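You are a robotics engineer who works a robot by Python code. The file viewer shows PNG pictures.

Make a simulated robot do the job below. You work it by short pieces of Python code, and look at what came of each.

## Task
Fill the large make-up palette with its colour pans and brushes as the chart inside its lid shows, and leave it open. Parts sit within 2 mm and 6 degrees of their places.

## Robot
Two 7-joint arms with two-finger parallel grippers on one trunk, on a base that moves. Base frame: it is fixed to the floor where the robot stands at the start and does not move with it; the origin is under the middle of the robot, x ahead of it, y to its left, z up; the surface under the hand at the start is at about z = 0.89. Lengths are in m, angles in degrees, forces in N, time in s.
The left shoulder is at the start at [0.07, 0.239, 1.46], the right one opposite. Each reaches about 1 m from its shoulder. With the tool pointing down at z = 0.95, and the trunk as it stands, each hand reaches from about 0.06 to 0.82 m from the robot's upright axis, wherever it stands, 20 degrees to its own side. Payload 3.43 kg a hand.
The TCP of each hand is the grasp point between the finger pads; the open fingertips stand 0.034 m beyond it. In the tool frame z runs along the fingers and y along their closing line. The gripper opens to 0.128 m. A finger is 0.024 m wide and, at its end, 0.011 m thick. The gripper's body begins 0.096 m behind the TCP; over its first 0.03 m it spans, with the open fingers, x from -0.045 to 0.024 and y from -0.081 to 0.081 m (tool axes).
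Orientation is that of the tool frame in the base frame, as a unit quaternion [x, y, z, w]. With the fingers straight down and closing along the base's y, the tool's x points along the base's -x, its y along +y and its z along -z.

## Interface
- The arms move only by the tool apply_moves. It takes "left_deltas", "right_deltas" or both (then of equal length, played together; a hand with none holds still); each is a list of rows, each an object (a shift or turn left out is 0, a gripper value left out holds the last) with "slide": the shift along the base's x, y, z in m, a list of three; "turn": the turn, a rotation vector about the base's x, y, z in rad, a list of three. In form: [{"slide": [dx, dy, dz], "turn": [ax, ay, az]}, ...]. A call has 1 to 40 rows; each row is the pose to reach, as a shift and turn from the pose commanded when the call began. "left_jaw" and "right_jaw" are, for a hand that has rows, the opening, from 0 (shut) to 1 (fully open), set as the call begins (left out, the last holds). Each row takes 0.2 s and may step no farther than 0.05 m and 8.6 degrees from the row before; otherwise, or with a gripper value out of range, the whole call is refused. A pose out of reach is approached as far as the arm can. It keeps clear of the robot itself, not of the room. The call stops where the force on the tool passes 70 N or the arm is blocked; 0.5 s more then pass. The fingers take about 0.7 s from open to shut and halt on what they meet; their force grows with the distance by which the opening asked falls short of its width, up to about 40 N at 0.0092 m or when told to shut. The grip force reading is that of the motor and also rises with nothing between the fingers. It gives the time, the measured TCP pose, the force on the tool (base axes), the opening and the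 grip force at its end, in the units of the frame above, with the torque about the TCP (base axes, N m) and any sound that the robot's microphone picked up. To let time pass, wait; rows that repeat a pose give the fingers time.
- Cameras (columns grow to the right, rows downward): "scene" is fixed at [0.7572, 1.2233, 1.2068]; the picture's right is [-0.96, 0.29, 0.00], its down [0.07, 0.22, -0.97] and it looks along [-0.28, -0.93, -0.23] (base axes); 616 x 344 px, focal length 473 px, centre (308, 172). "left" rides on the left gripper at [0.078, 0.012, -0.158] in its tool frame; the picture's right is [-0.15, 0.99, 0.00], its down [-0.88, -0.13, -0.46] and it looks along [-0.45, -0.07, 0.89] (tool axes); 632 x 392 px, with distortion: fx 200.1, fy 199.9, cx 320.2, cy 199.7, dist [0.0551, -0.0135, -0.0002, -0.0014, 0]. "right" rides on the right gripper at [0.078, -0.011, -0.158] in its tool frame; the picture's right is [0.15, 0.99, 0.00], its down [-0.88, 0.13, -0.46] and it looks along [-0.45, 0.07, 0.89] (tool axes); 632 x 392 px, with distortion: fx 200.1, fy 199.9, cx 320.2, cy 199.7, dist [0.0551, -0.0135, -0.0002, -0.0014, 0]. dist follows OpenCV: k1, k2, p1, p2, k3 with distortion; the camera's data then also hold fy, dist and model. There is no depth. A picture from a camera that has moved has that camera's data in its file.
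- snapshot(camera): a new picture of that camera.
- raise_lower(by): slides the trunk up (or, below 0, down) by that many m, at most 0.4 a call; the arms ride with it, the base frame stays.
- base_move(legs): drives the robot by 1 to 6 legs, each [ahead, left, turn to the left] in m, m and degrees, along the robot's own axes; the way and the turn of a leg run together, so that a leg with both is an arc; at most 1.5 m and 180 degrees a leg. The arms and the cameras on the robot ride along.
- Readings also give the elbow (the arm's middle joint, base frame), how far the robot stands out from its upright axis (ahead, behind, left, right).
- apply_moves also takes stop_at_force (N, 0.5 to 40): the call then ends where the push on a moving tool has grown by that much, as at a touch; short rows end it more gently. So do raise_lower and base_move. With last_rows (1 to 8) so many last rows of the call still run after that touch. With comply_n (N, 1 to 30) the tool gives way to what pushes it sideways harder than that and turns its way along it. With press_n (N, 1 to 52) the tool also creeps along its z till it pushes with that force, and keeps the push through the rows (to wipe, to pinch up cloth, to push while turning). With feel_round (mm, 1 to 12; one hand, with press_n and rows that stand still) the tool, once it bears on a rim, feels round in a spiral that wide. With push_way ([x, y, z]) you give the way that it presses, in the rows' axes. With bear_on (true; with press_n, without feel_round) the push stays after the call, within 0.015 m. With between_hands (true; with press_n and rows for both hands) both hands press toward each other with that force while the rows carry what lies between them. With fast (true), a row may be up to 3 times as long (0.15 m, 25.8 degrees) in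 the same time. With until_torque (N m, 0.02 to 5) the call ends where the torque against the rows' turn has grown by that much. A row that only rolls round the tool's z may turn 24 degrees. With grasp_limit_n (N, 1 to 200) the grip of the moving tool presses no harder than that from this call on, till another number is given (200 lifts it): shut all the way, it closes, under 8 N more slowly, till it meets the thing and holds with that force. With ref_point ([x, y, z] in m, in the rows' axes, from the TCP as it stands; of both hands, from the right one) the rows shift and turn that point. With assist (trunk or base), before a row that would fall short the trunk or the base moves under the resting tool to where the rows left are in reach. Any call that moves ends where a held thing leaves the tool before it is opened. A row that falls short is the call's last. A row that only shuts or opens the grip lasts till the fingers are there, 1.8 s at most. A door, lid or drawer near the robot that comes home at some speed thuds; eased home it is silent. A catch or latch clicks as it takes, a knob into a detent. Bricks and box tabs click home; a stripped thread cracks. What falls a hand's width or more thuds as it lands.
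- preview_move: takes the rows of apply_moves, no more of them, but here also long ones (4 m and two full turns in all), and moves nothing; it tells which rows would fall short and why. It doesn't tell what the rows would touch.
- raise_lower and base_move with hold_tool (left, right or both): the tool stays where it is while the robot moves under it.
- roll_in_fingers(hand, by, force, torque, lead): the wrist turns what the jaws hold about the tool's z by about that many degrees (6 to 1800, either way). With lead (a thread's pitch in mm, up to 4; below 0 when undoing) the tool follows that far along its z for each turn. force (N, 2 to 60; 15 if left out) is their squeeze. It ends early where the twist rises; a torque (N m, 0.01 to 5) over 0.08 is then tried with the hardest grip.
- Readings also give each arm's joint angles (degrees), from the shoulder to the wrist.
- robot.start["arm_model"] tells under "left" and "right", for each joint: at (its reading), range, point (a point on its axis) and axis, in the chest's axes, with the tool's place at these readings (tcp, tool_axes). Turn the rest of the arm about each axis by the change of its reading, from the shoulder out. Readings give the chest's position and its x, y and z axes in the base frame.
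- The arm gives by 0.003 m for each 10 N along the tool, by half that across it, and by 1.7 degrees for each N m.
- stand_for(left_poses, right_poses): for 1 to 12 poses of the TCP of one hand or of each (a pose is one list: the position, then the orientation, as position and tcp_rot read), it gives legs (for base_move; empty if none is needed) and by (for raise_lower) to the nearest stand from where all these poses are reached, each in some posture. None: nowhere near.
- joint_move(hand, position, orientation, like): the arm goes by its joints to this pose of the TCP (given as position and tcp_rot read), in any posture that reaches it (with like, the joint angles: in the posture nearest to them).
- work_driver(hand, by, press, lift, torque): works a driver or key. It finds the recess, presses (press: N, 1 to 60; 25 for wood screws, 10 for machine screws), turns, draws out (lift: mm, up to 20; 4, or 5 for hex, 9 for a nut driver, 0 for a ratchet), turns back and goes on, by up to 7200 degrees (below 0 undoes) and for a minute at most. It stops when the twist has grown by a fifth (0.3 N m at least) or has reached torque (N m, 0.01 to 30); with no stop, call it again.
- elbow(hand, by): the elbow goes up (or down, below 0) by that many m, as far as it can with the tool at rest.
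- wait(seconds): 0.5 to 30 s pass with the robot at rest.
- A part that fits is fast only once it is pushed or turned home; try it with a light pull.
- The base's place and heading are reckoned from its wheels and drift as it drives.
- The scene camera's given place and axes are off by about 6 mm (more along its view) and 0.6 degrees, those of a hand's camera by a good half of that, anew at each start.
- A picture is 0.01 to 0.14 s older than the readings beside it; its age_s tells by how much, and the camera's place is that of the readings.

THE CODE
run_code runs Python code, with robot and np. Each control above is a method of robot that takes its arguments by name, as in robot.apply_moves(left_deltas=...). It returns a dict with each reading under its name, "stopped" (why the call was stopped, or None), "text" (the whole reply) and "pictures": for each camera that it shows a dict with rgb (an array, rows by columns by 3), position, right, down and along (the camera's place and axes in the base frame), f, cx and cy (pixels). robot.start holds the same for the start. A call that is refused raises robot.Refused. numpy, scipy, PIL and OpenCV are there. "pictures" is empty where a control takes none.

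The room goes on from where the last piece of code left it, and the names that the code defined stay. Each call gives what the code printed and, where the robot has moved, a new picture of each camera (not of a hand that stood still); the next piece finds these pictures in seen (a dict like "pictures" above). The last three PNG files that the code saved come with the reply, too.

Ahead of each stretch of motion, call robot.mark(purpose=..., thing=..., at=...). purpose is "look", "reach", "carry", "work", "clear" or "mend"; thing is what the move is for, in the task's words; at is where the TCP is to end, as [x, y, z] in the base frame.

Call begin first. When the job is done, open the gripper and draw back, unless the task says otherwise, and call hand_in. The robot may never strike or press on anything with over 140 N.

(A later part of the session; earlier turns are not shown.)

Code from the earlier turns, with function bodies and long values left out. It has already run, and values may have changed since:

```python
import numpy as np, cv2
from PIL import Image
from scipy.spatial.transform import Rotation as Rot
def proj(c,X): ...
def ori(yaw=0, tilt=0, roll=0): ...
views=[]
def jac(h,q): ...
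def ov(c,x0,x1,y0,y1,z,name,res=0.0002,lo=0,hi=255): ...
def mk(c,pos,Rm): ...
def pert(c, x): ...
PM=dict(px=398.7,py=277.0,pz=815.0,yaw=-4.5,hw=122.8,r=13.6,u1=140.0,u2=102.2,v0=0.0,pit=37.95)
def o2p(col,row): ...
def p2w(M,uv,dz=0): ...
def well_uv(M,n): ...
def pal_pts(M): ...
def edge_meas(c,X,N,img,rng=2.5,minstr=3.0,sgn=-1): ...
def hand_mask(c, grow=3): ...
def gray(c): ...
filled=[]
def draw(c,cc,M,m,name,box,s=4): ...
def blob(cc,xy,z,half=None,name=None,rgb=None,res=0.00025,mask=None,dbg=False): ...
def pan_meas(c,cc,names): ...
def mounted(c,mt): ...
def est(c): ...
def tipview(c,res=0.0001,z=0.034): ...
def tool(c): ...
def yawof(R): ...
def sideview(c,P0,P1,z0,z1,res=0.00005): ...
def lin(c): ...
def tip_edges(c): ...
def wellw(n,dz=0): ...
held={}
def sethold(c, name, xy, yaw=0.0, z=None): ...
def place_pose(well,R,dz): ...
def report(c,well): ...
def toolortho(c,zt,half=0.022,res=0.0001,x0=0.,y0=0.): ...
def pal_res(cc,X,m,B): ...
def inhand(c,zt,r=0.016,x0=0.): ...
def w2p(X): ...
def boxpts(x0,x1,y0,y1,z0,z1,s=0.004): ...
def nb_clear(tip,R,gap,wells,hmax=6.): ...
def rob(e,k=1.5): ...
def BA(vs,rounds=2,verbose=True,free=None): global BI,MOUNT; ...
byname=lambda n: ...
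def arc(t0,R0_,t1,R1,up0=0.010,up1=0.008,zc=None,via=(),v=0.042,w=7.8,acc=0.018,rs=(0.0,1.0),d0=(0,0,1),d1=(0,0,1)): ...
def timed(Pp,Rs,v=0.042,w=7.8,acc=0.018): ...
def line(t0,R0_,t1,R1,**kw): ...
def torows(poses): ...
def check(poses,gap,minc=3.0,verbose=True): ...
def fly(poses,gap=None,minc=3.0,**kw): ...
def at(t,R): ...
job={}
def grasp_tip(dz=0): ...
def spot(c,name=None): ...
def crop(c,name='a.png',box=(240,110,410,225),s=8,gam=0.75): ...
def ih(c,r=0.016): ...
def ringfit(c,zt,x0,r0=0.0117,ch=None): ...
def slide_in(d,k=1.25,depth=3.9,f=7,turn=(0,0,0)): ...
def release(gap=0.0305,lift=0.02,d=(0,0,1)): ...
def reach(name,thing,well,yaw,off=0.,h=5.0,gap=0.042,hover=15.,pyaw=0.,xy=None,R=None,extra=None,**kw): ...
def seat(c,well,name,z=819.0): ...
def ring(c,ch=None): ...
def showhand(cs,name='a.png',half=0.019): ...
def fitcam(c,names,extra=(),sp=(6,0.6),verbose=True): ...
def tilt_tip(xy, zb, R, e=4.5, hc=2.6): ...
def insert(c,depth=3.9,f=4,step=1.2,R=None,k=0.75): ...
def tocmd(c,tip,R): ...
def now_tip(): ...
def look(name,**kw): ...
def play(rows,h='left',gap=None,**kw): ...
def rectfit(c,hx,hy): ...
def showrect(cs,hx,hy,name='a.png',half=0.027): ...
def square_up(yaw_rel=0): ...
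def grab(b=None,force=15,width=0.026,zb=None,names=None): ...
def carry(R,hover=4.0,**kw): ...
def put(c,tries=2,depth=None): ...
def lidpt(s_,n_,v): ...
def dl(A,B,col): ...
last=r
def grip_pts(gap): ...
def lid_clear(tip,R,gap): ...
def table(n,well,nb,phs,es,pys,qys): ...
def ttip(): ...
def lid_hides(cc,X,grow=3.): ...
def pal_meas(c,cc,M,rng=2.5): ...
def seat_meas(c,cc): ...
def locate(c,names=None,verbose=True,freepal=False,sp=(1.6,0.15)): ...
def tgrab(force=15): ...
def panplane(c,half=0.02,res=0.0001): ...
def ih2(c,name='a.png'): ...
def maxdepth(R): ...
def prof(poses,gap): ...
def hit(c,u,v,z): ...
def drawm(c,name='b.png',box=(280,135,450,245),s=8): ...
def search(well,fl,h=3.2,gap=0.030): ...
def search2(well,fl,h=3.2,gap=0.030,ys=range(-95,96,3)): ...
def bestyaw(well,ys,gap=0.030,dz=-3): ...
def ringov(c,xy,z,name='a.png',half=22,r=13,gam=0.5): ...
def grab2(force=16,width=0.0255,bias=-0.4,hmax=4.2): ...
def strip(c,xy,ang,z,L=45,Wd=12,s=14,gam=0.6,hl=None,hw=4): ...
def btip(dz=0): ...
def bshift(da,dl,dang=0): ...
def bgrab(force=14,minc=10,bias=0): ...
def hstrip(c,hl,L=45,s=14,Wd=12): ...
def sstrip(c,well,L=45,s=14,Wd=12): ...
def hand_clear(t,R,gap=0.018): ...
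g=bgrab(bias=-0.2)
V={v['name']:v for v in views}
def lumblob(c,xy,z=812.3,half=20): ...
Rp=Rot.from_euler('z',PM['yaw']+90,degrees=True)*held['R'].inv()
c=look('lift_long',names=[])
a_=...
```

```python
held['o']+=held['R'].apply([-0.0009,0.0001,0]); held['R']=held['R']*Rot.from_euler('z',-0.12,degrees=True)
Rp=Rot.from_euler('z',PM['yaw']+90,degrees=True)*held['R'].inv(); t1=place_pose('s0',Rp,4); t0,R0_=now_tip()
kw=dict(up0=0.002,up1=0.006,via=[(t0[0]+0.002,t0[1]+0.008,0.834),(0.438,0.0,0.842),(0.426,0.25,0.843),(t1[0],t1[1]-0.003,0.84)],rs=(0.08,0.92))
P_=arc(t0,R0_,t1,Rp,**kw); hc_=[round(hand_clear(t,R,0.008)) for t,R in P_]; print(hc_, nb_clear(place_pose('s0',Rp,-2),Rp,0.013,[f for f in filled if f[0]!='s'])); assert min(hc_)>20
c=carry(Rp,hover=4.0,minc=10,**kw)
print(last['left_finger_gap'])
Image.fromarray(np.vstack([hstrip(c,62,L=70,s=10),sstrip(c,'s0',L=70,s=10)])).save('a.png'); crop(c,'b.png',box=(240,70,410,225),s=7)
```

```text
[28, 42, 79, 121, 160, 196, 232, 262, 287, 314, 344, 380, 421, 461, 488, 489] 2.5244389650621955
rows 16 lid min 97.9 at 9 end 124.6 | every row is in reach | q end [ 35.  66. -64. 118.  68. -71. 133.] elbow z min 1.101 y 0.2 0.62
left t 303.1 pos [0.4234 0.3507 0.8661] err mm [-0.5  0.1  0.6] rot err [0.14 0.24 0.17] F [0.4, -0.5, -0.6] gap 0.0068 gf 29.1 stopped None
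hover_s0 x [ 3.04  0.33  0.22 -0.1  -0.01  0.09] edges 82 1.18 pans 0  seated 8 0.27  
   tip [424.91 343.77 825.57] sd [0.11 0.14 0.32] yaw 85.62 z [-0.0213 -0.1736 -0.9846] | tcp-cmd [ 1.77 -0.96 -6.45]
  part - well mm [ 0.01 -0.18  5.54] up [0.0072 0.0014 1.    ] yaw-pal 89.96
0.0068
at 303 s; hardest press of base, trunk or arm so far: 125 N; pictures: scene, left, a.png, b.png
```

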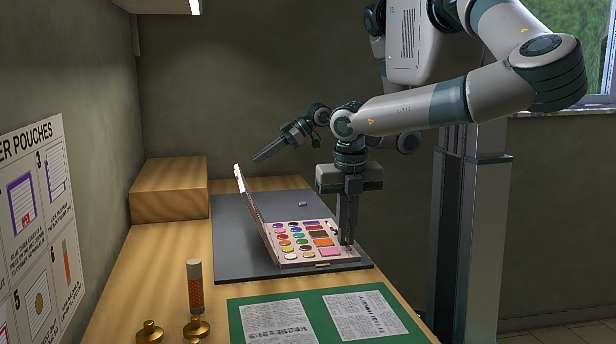

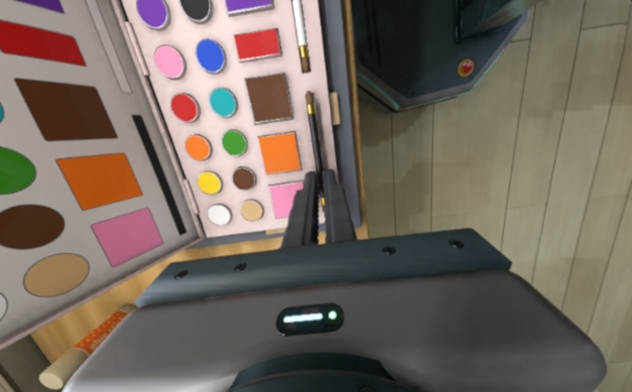

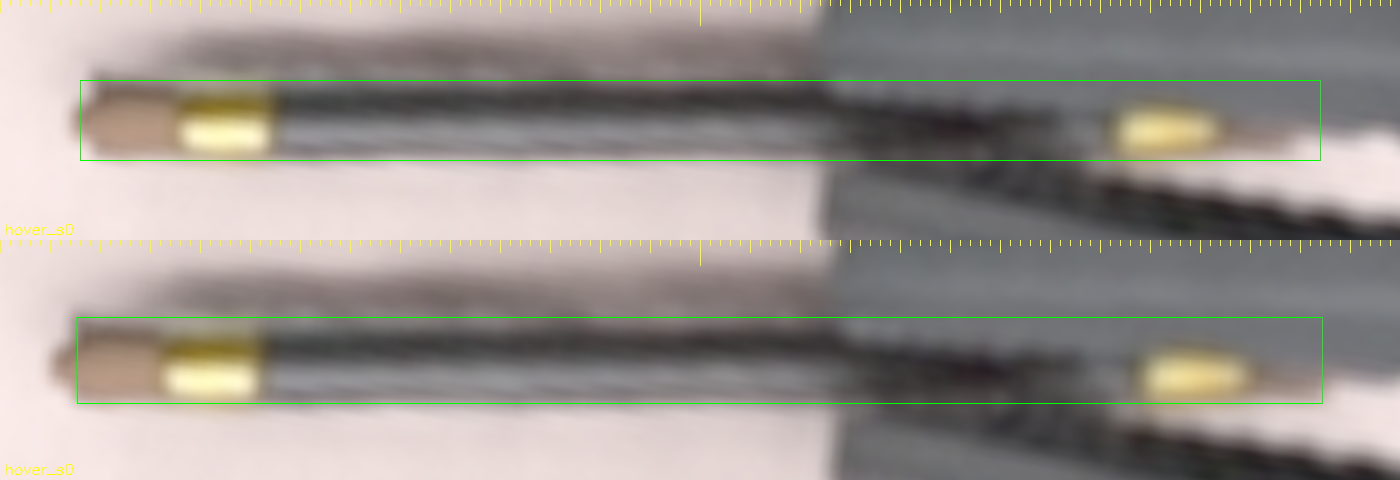

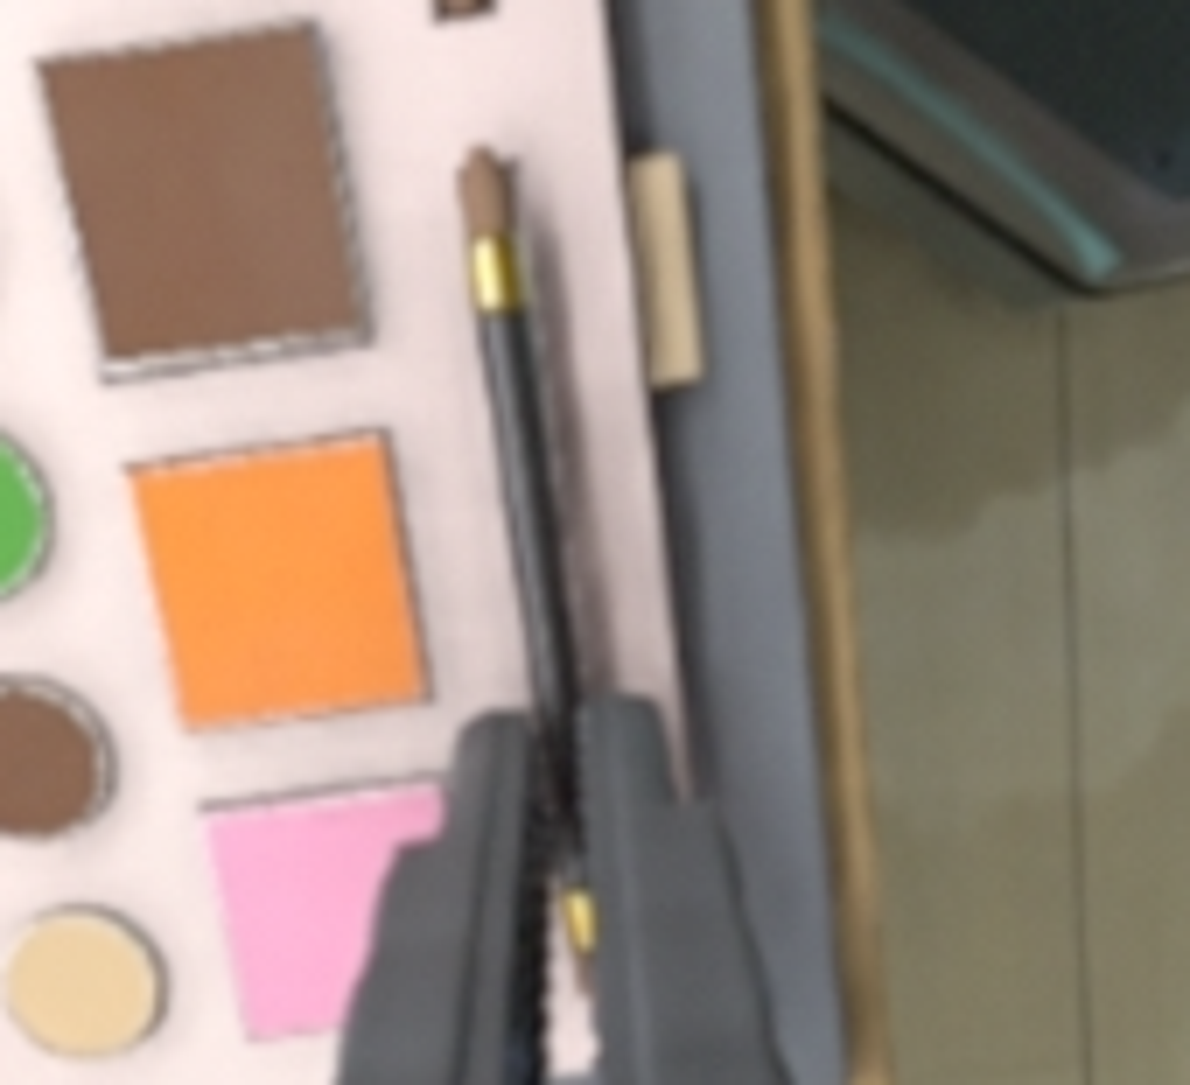

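```python
print(maxdepth(Rp)); c=insert(c,depth=2.7,k=0.8,step=1.5)
print(last['left_wrist_torque'])
Image.fromarray(np.vstack([hstrip(c,62,L=70,s=10),sstrip(c,'s0',L=70,s=10)])).save('a.png')
```

```text
3.1961910551509933
left t 304.6 pos [0.4222 0.3511 0.8594] err mm [-1.4  0.4  2.1] rot err [0.21 0.4  0.15] F [-0.4, 1.0, 3.6] gap 0.0068 gf 29.3 stopped None
in_s0 x [ 3.68 -0.33  0.3  -0.12 -0.03  0.07] edges 102 1.06 pans 0  seated 8 0.24  
   tip [425.36 344.33 818.3 ] sd [0.07 0.12 0.3 ] yaw 85.56 z [-0.0226 -0.1744 -0.9844] | tcp-cmd [ 2.56 -0.46 -5.55]
  part - well mm [ 0.43  0.38 -1.71] up [0.0083 0.0023 1.    ] yaw-pal 89.9
[-0.02, 0.07, -0.02]
at 305 s; hardest press of base, trunk or arm so far: 125 N; pictures: scene, left, a.png
```

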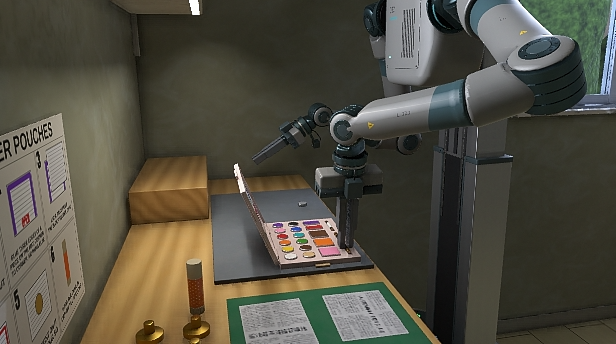

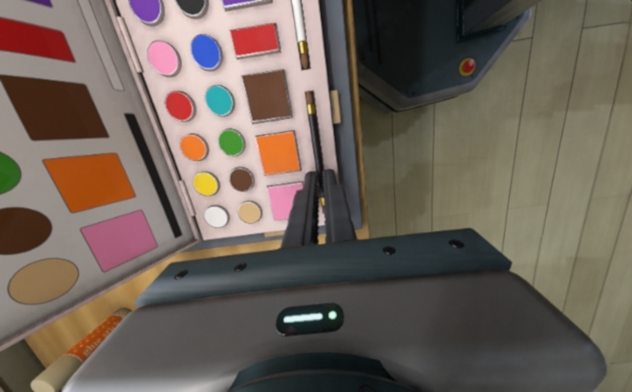

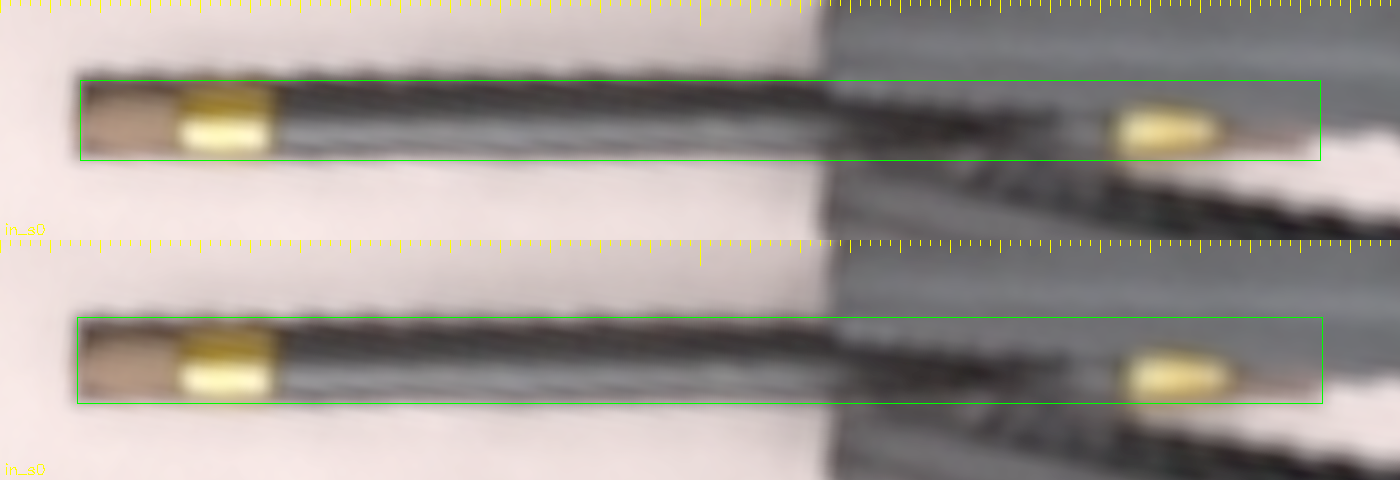

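```python
r=play([{'slide':[-0.0003,-0.0002,0]},{'slide':[-0.0006,-0.0004,0]},{'slide':[-0.0006,-0.0004,-0.0001]}],stop_at_force=6)
c=look('in_s0',names=[]); job['d']=report(c,'s0'); print(last['left_wrist_torque'])
Image.fromarray(np.vstack([hstrip(c,62,L=70,s=10),sstrip(c,'s0',L=70,s=10)])).save('a.png')
```

```text
left t 305.4 pos [0.4222 0.3507 0.8571] err mm [-0.8  0.4 -0.1] rot err [0.29 0.32 0.16] F [0.3, 1.7, 3.0] gap 0.0069 gf 29.5 stopped None
in_s0 x [ 2.72  0.35  0.2  -0.1   0.04 -0.  ] edges 101 1.08 pans 0  seated 8 0.25  
   tip [425.09 344.43 816.86] sd [0.08 0.12 0.3 ] yaw 85.57 z [-0.0203 -0.1738 -0.9846] | tcp-cmd [ 2.81  0.02 -6.88]
  part - well mm [ 0.18  0.48 -3.17] up [0.006  0.0017 1.    ] yaw-pal 89.91
[0.06, -0.03, 0.0]
at 305 s; hardest press of base, trunk or arm so far: 125 N; pictures: scene, a.png
```

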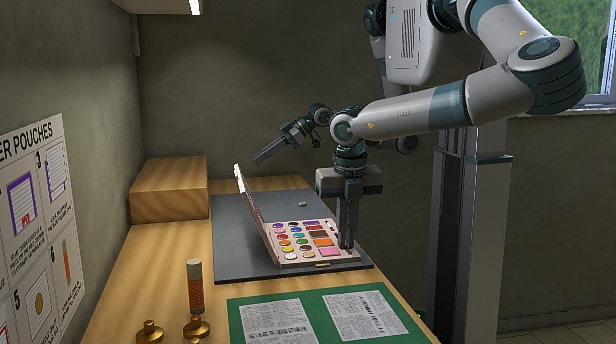

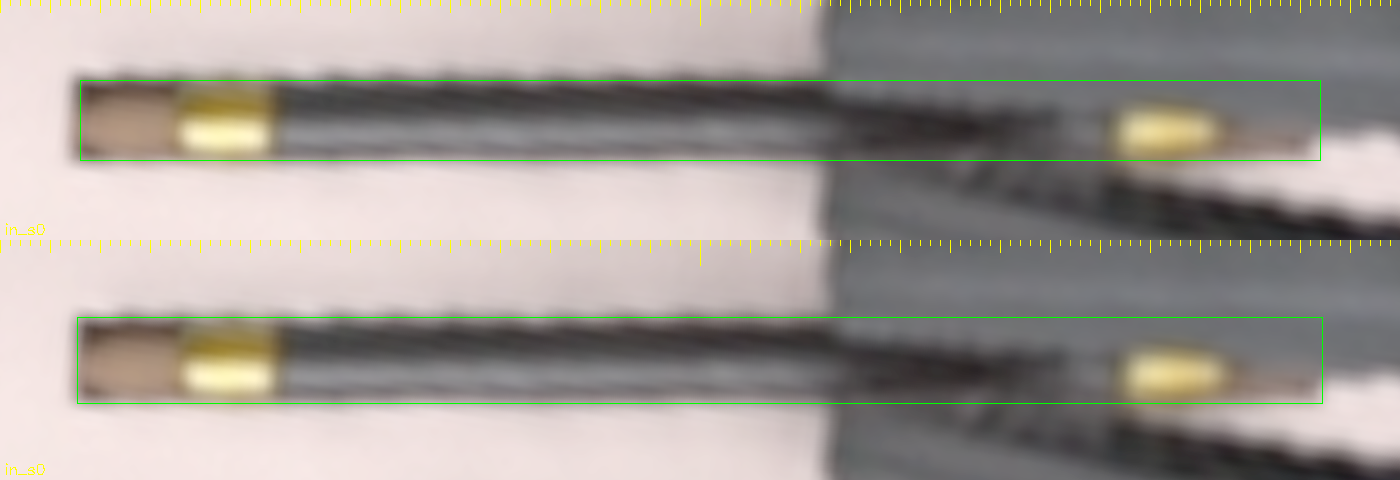

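```python
r=release(gap=0.013,lift=0.02)
c=look('after_s0',names=[])
Image.fromarray(np.vstack([sstrip(c,'s0',L=70,s=10),strip(c,wellw('s0')[:2]*1e3,PM['yaw']+90,PM['pz']-0.3,L=70,s=10,hl=62),strip(c,wellw('s1')[:2]*1e3,PM['yaw']+90,PM['pz']-0.3,L=70,s=10,hl=36)])).save('a.png')
s=robot.snapshot(camera='scene')['pictures']['scene']; Image.fromarray(s['rgb']).crop((265,205,370,275)).resize((1365,910),Image.BICUBIC).save('c.png')
```

```text
left t 307.2 pos [0.4238 0.3512 0.8772] err mm [ 0.8  0.9 -0. ] rot err [0.29 0.32 0.16] F [0.8, -0.5, -0.6] gap 0.0128 gf 0.1 stopped None
after_s0 x [ 2.19 -1.39  0.38 -0.16 -0.   -0.01] edges 62 0.9 pans 0  seated 8 0.25  
   tip [425.22 344.3  836.52] sd [0.15 0.15 0.34] yaw 85.63 z [-0.0205 -0.1719 -0.9849] | tcp-cmd [ 2.94 -0.17 -7.21]
at 307 s; hardest press of base, trunk or arm so far: 125 N; pictures: scene, left, a.png, c.png
```

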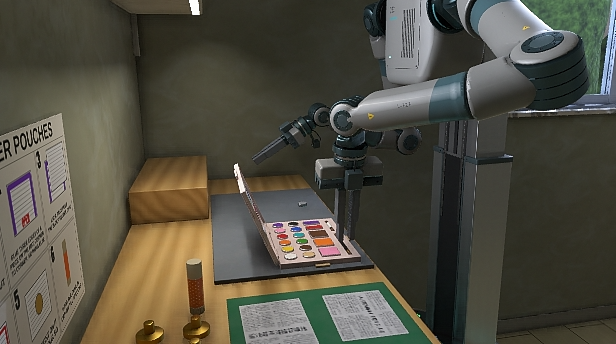

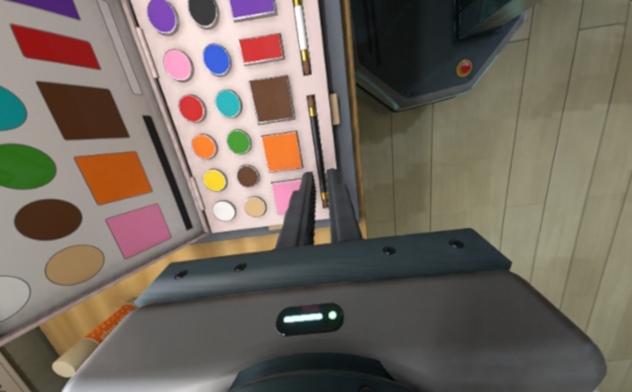

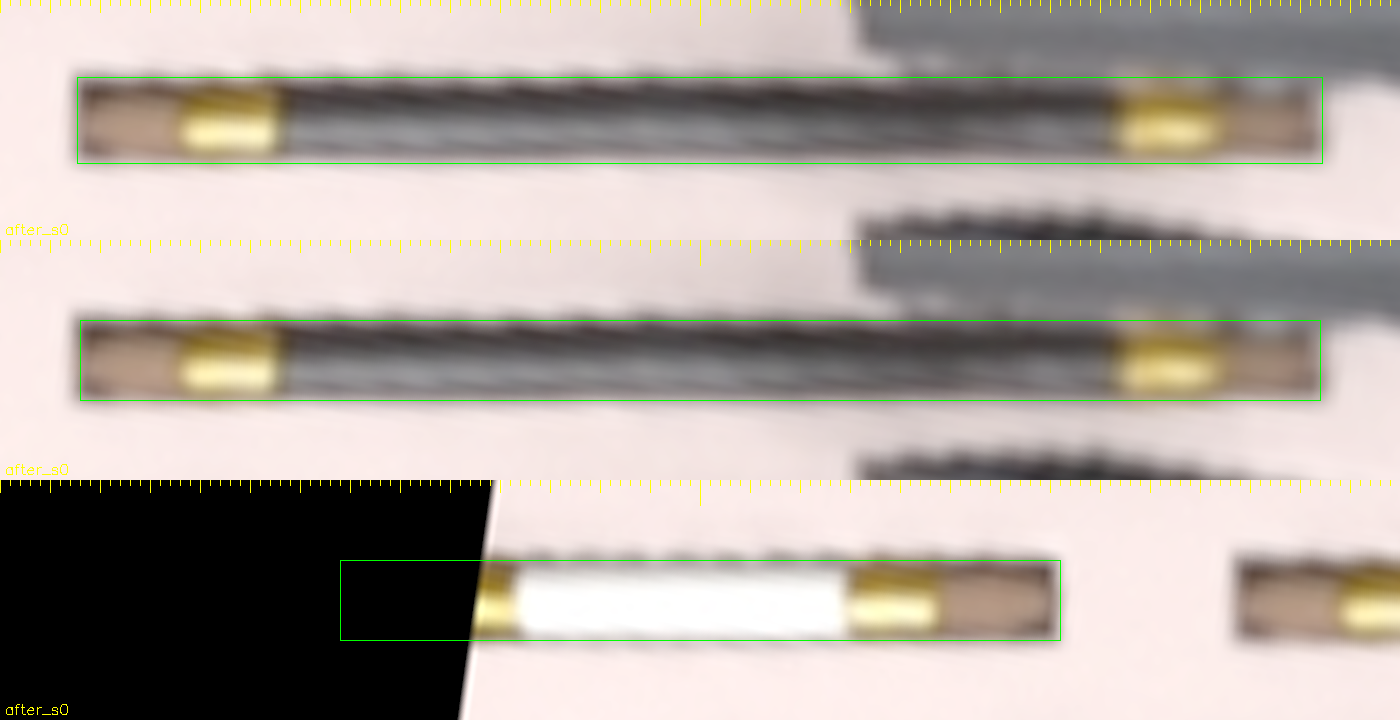

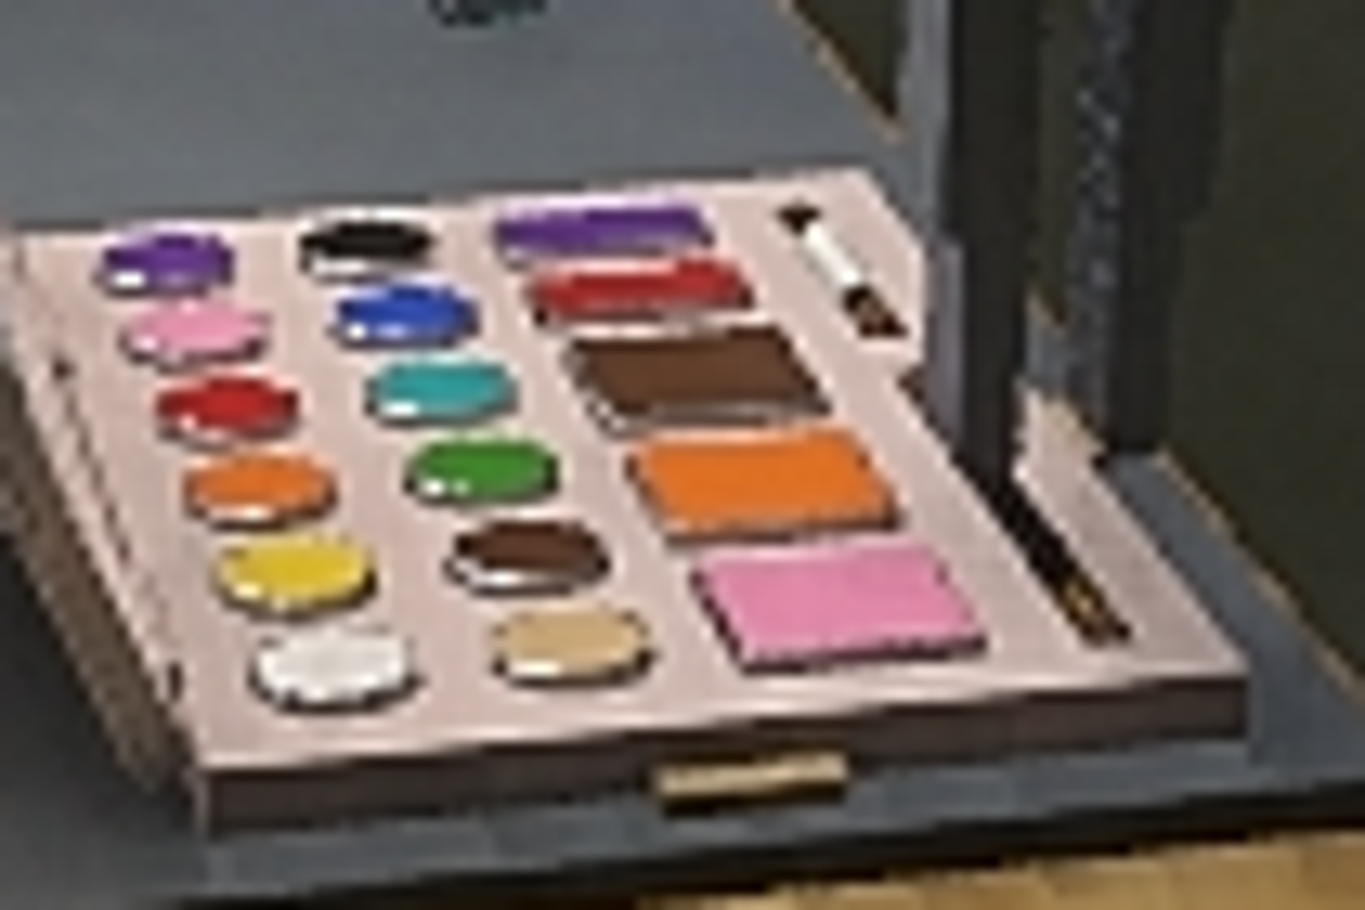

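```python
def topblob(c,well,z=819.0):
    e=est(c); uv0=well_uv(PM,well); rnd=well[0] in 'ab'; hu,hv=(13,13) if rnd else (PM[well+'hu'],PM[well+'hv'])
    U,W_=np.meshgrid(np.arange(-hu-4,hu+4,0.2),np.arange(-hv-4,hv+4,0.2),indexing='ij')
    P3=p2w(c['PM'],np.c_[U.ravel()+uv0[0],W_.ravel()+uv0[1]],z-PM['pz']); uv=proj(e,P3).astype(np.float32)
    if uv[:,0].min()<3 or uv[:,0].max()>628 or uv[:,1].min()<3 or uv[:,1].max()>228: return None
    if ((uv[:,1]>160)&(uv[:,0]>262)&(uv[:,0]<380)).any(): return None
    im=cv2.remap(c['rgb'].astype(np.float32),uv[:,0].reshape(U.shape),uv[:,1].reshape(U.shape),cv2.INTER_LINEAR)
    inner=(np.abs(U)<hu*0.5)&(np.abs(W_)<hv*0.5); col=np.median(im[inner],0); rim=(np.abs(U)>hu+2.5)|(np.abs(W_)>hv+2.5); bg=np.median(im[rim],0)
    ch=lambda a:a-a.mean(-1,keepdims=True)
    if np.linalg.norm(ch(col)-ch(bg))>25 and well not in('b1','q2','b5'): d=ch(col)-ch(bg); w=(ch(im)-ch(bg))@d/(d@d)
    else: d=col-bg; w=(im-bg)@d/(d@d)
    w=np.clip((w-0.6)/0.15,0,1); lab,n=ndimage.label(w>0.05); w=w*(lab==lab[U.shape[0]//2,U.shape[1]//2])
    cu,cv_=(w*U).sum()/w.sum(),(w*W_).sum()/w.sum(); cp=w2p(e['position'])[0]; sl=(uv0-cp[:2])/(cp[2]-4.2)
    ang=0.25*np.degrees(np.angle(-(w*((U-cu)+1j*(W_-cv_))**4).sum())) if abs(hu-hv)<1 else 0.5*np.degrees(np.angle((w*((U-cu)+1j*(W_-cv_))**2).sum()))
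    return cu,cv_,sl[0],sl[1],ang
from scipy import ndimage
for well in sorted(f for f in filled if f[0]!='s'):
    ms=[m for m in (topblob(v,well) for v in views[-48:] if well in v.get('filled',[]) and 'PM' in v and v.get('sd',[9])[0]<0.3) if m is not None]
    if not ms: print(well,'no view'); continue
    ms=np.array(ms); A=np.zeros((2*len(ms),3)); A[::2,0]=1; A[1::2,1]=1; A[::2,2]=ms[:,2]; A[1::2,2]=ms[:,3]; y_=ms[:,:2].ravel()
    x_,*_=np.linalg.lstsq(A,y_,rcond=None); print(well,len(ms),'du dv dz',np.round(x_,2),'rms',round(np.std(A@x_-y_),2),'slope spread',np.round(np.ptp(ms[:,2:4],axis=0),2),'' if well[0] in 'ab' else 'turn %.1f'%np.median(ms[:,4]))
```

```text
a0 12 du dv dz [ 0.11 -0.14 -0.45] rms 0.07 slope spread [0.19 0.58] 
a1 20 du dv dz [ 0.05 -0.14 -0.05] rms 0.1 slope spread [1.03 1.64] 
a2 22 du dv dz [0.1  0.01 0.07] rms 0.12 slope spread [1.33 1.74] 
a3 19 du dv dz [0.   0.22 0.1 ] rms 0.14 slope spread [1.33 1.72] 
a4 19 du dv dz [-0.12 -0.12  0.32] rms 0.16 slope spread [1.33 1.69] 
a5 14 du dv dz [-0.44  0.29 -0.04] rms 0.16 slope spread [1.27 1.67] 
b0 1 du dv dz [ 0.06 -0.04 -0.1 ] rms 0.0 slope spread [0. 0.] 
b1 17 du dv dz [-1.17  0.15 -0.98] rms 0.22 slope spread [1.26 1.64] 
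b2 18 du dv dz [-0.46  0.11 -0.07] rms 0.12 slope spread [1.04 1.74] 
b3 16 du dv dz [-0.22  0.16 -0.01] rms 0.12 slope spread [1.04 1.72] 
b4 12 du dv dz [-0.56  0.15 -0.02] rms 0.14 slope spread [1.04 1.69] 
b5 10 du dv dz [-0.6   0.35 -0.38] rms 0.37 slope spread [0.85 1.67] 
q0 3 du dv dz [0.17 0.29 0.02] rms 0.01 slope spread [0.   0.01] turn -0.2
q1 11 du dv dz [-0.24 -0.07  0.97] rms 0.1 slope spread [0.09 0.32] turn -0.3
q2 21 du dv dz [-1.34 -0.26 -1.56] rms 0.34 slope spread [1.29 0.9 ] turn -0.8
q3 13 du dv dz [ 0.07  0.22 -0.12] rms 0.2 slope spread [1.29 0.69] turn 0.1
q4 5 du dv dz [ 0.13  0.02 -0.31] rms 0.09 slope spread [1.29 0.67] turn 0.0
at 307 s; hardest press of base, trunk or arm so far: 125 N; pictures: none, as the robot has not moved
```

```python
V={v['name']:v for v in views}
def wview(c,well,half,s,z=819.0):
    uv0=well_uv(PM,well); xs=np.arange(half,-half,-1/s); U,W_=np.meshgrid(xs,xs,indexing='ij')
    uv=proj(est(c),p2w(c['PM'],np.c_[U.ravel()+uv0[0],W_.ravel()+uv0[1]],z-PM['pz'])).astype(np.float32)
    im=cv2.remap(c['rgb'],uv[:,0].reshape(U.shape),uv[:,1].reshape(U.shape),cv2.INTER_CUBIC); gi=(255*(im/255.)**0.7).astype(np.uint8); n=int(half*s)
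    if well[0] in 'ab': cv2.circle(gi,(n,n),int(13*s),(0,255,0),1)
    else: cv2.rectangle(gi,(n-20*s,n-20*s),(n+20*s,n+20*s),(0,255,0),1)
    cp=w2p(est(c)['position'])[0]; sl=(uv0-cp[:2])/(cp[2]-4.2); cv2.putText(gi,'%s %.1f %.1f'%(c['name'],*sl),(3,14),0,0.45,(0,0,255),1); return gi
nm=('grip_white','after_b3','after_b0','after_s0')
Image.fromarray(np.vstack([np.hstack([wview(V[n],w,18,9) for n in nm]) for w in('b1','a1')])).save('a.png')
Image.fromarray(np.vstack([np.hstack([wview(V[n],w,27,6) for n in nm]) for w in('q2','q1')])).save('b.png')
```

```text
at 307 s; hardest press of base, trunk or arm so far: 125 N; pictures: a.png, b.png
```

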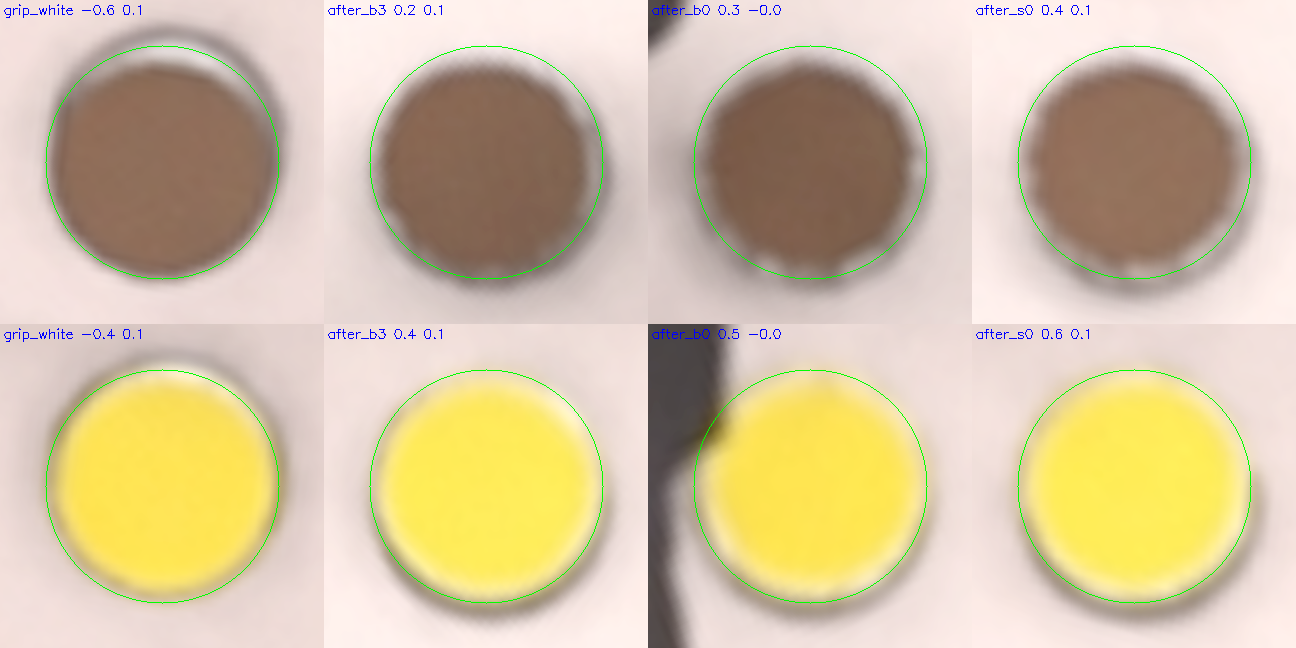

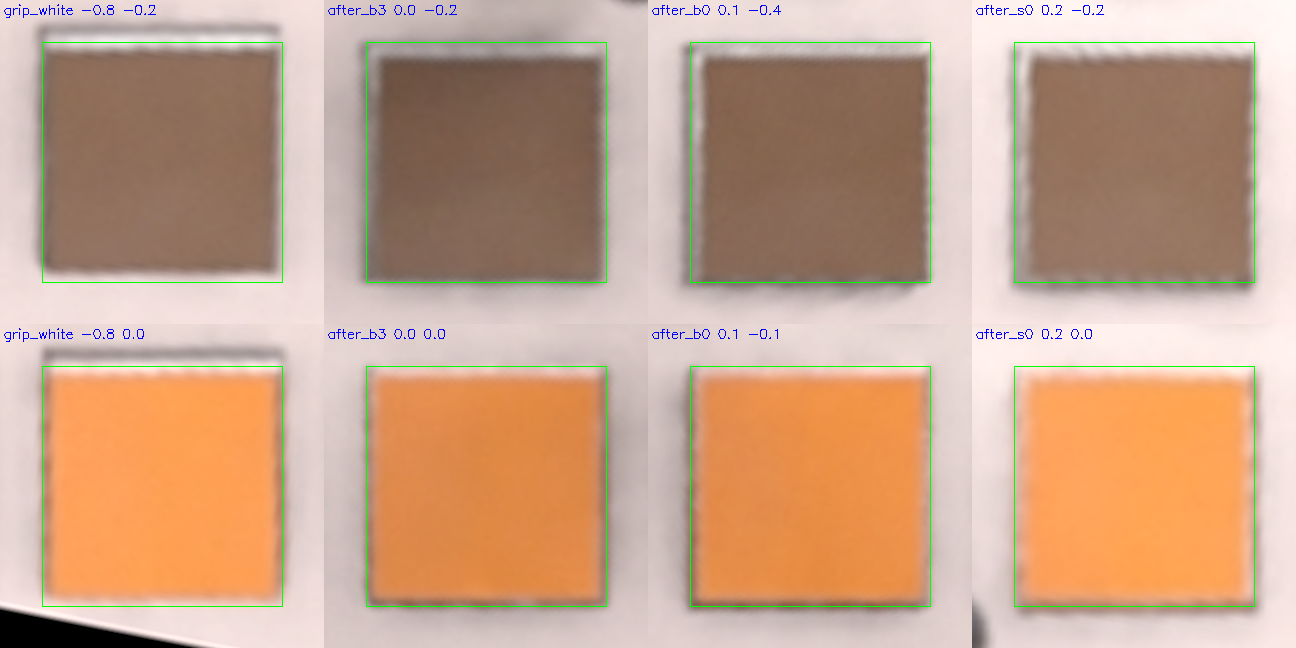

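```python
t0,R0_=now_tip(); t1=t0+np.array([-0.025,-0.01,0.115])
robot.mark(purpose='clear',thing='large make-up palette',at=at(t1,R0_))
fly(arc(t0,R0_,t1,R0_,up0=0.02,up1=0.0,via=[t0+[-0.005,-0.002,0.06]]),gap=0.10,minc=20)
c=look('final',names=[])
Image.fromarray(c['rgb']).resize((1264,784),Image.BICUBIC).save('a.png')
ov(est(c),0.375,0.59,0.13,0.42,0.819,'b.png',res=0.00025)
s=robot.snapshot(camera='scene')['pictures']['scene']; s0=robot.start['pictures']['scene']
Image.fromarray(np.vstack([np.array(Image.fromarray(x['rgb']).crop((100,150,440,344)).resize((1020,582),Image.BICUBIC)) for x in(s0,s)])).save('c.png')
```

```text
rows 6 lid min 87.6 at 0 end 154.6 | every row is in reach | q end [ 44.  73. -59. 132.  78. -81. 141.] elbow z min 1.2 y 0.62 0.64
left t 308.8 pos [0.3986 0.3392 0.9915] err mm [ 0.6 -1.1 -0.7] rot err [ 0.11 -0.01  0.03] F [0.0, -0.1, -0.5] gap 0.0996 gf 0.0 stopped None
final x [ 2.1  -0.75 -0.34  0.03 -0.21  0.03] edges 142 1.03 pans 0  seated 9 0.24  
   tip [399.81 333.69 951.97] sd [0.33 0.36 0.46] yaw 85.63 z [-0.0131 -0.1727 -0.9849] | tcp-cmd [ 2.28 -0.76 -6.76]
at 309 s; hardest press of base, trunk or arm so far: 125 N; pictures: scene, left, a.png, b.png, c.png
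```

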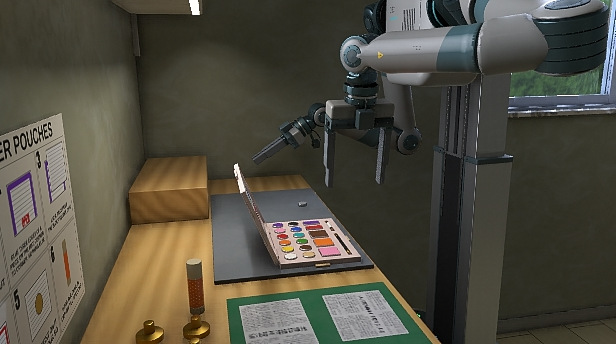

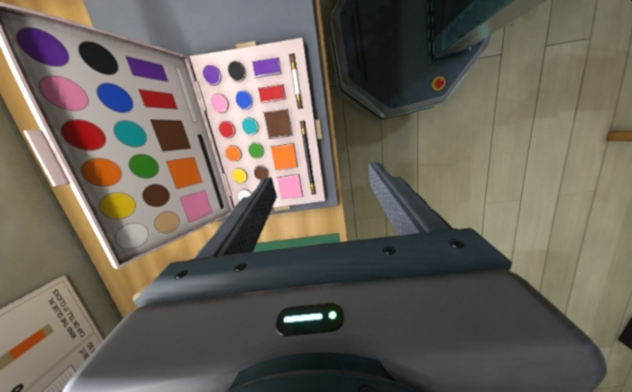

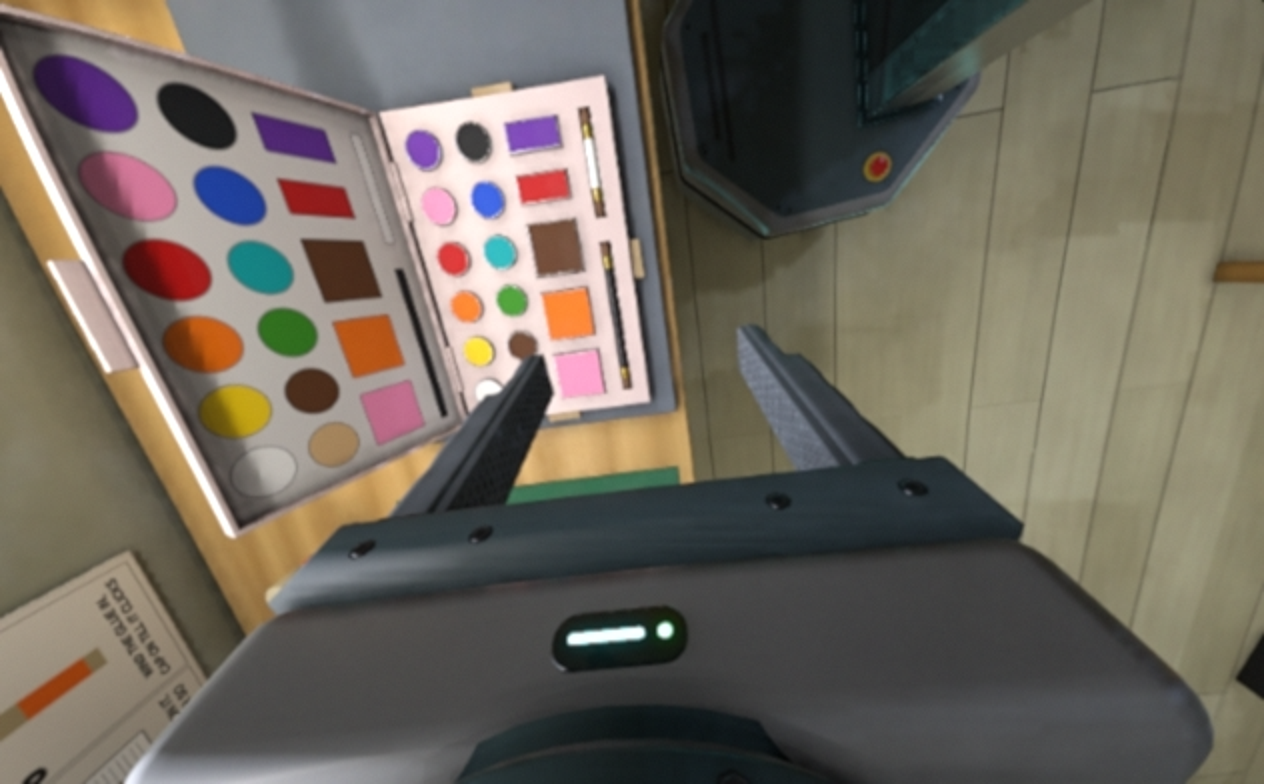

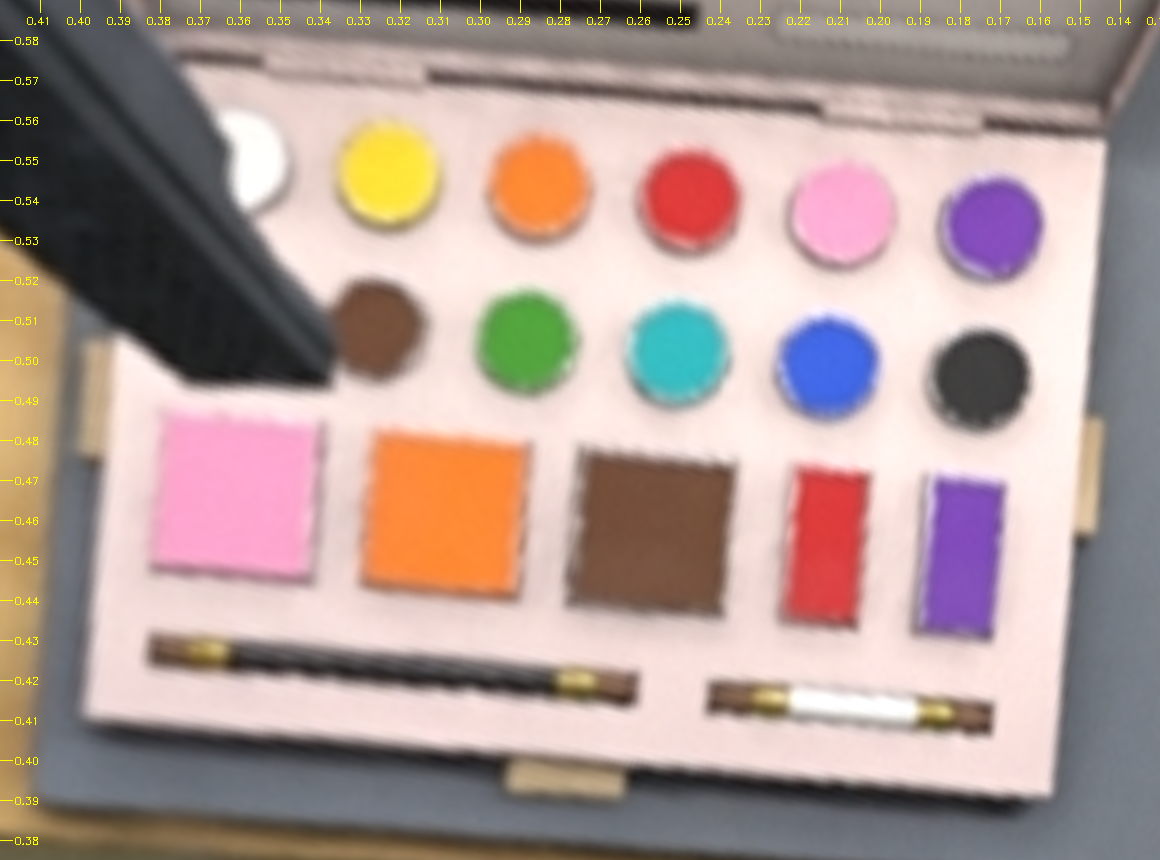

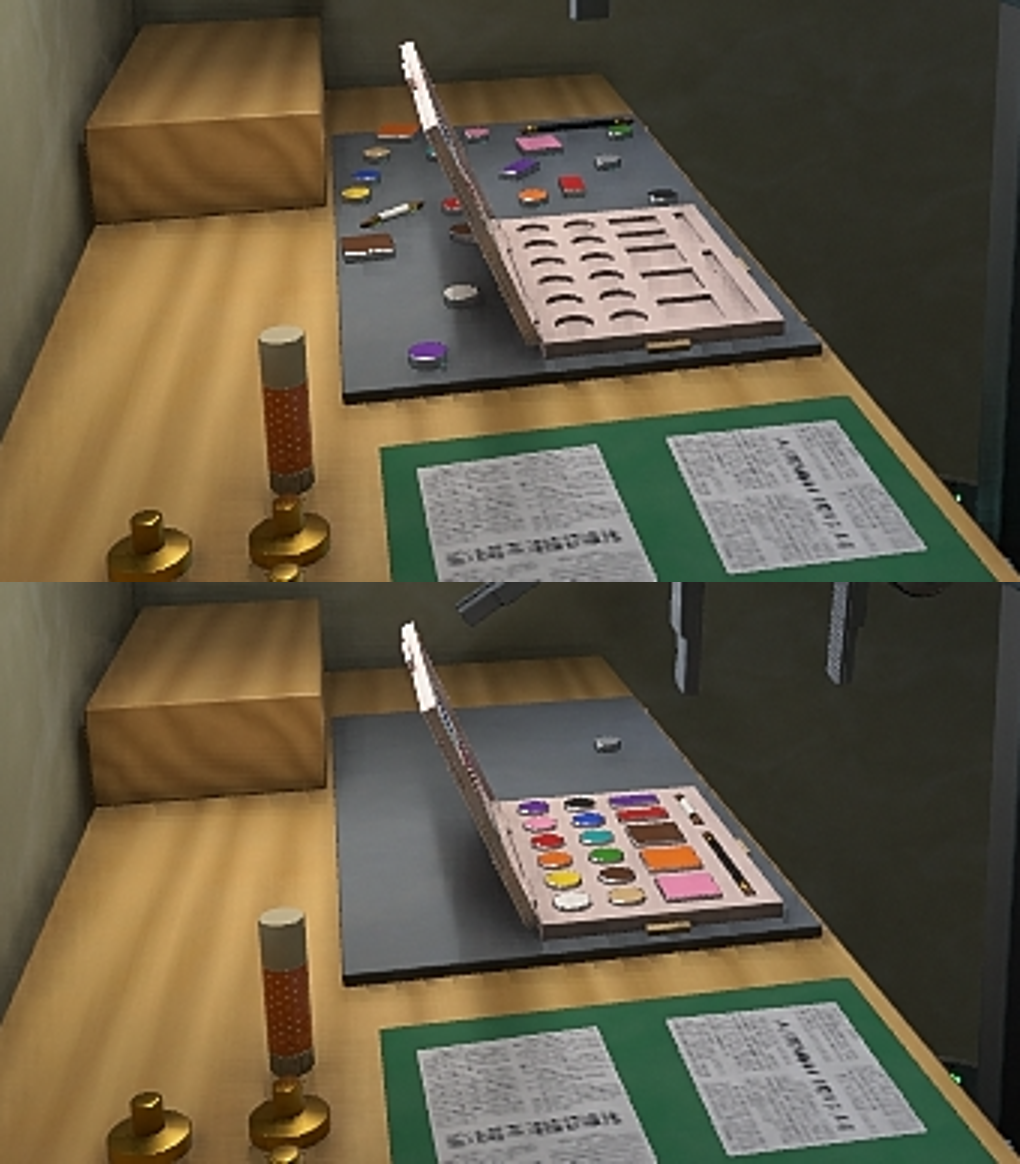

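Request:
hand_in()

```text
Handed in.
```

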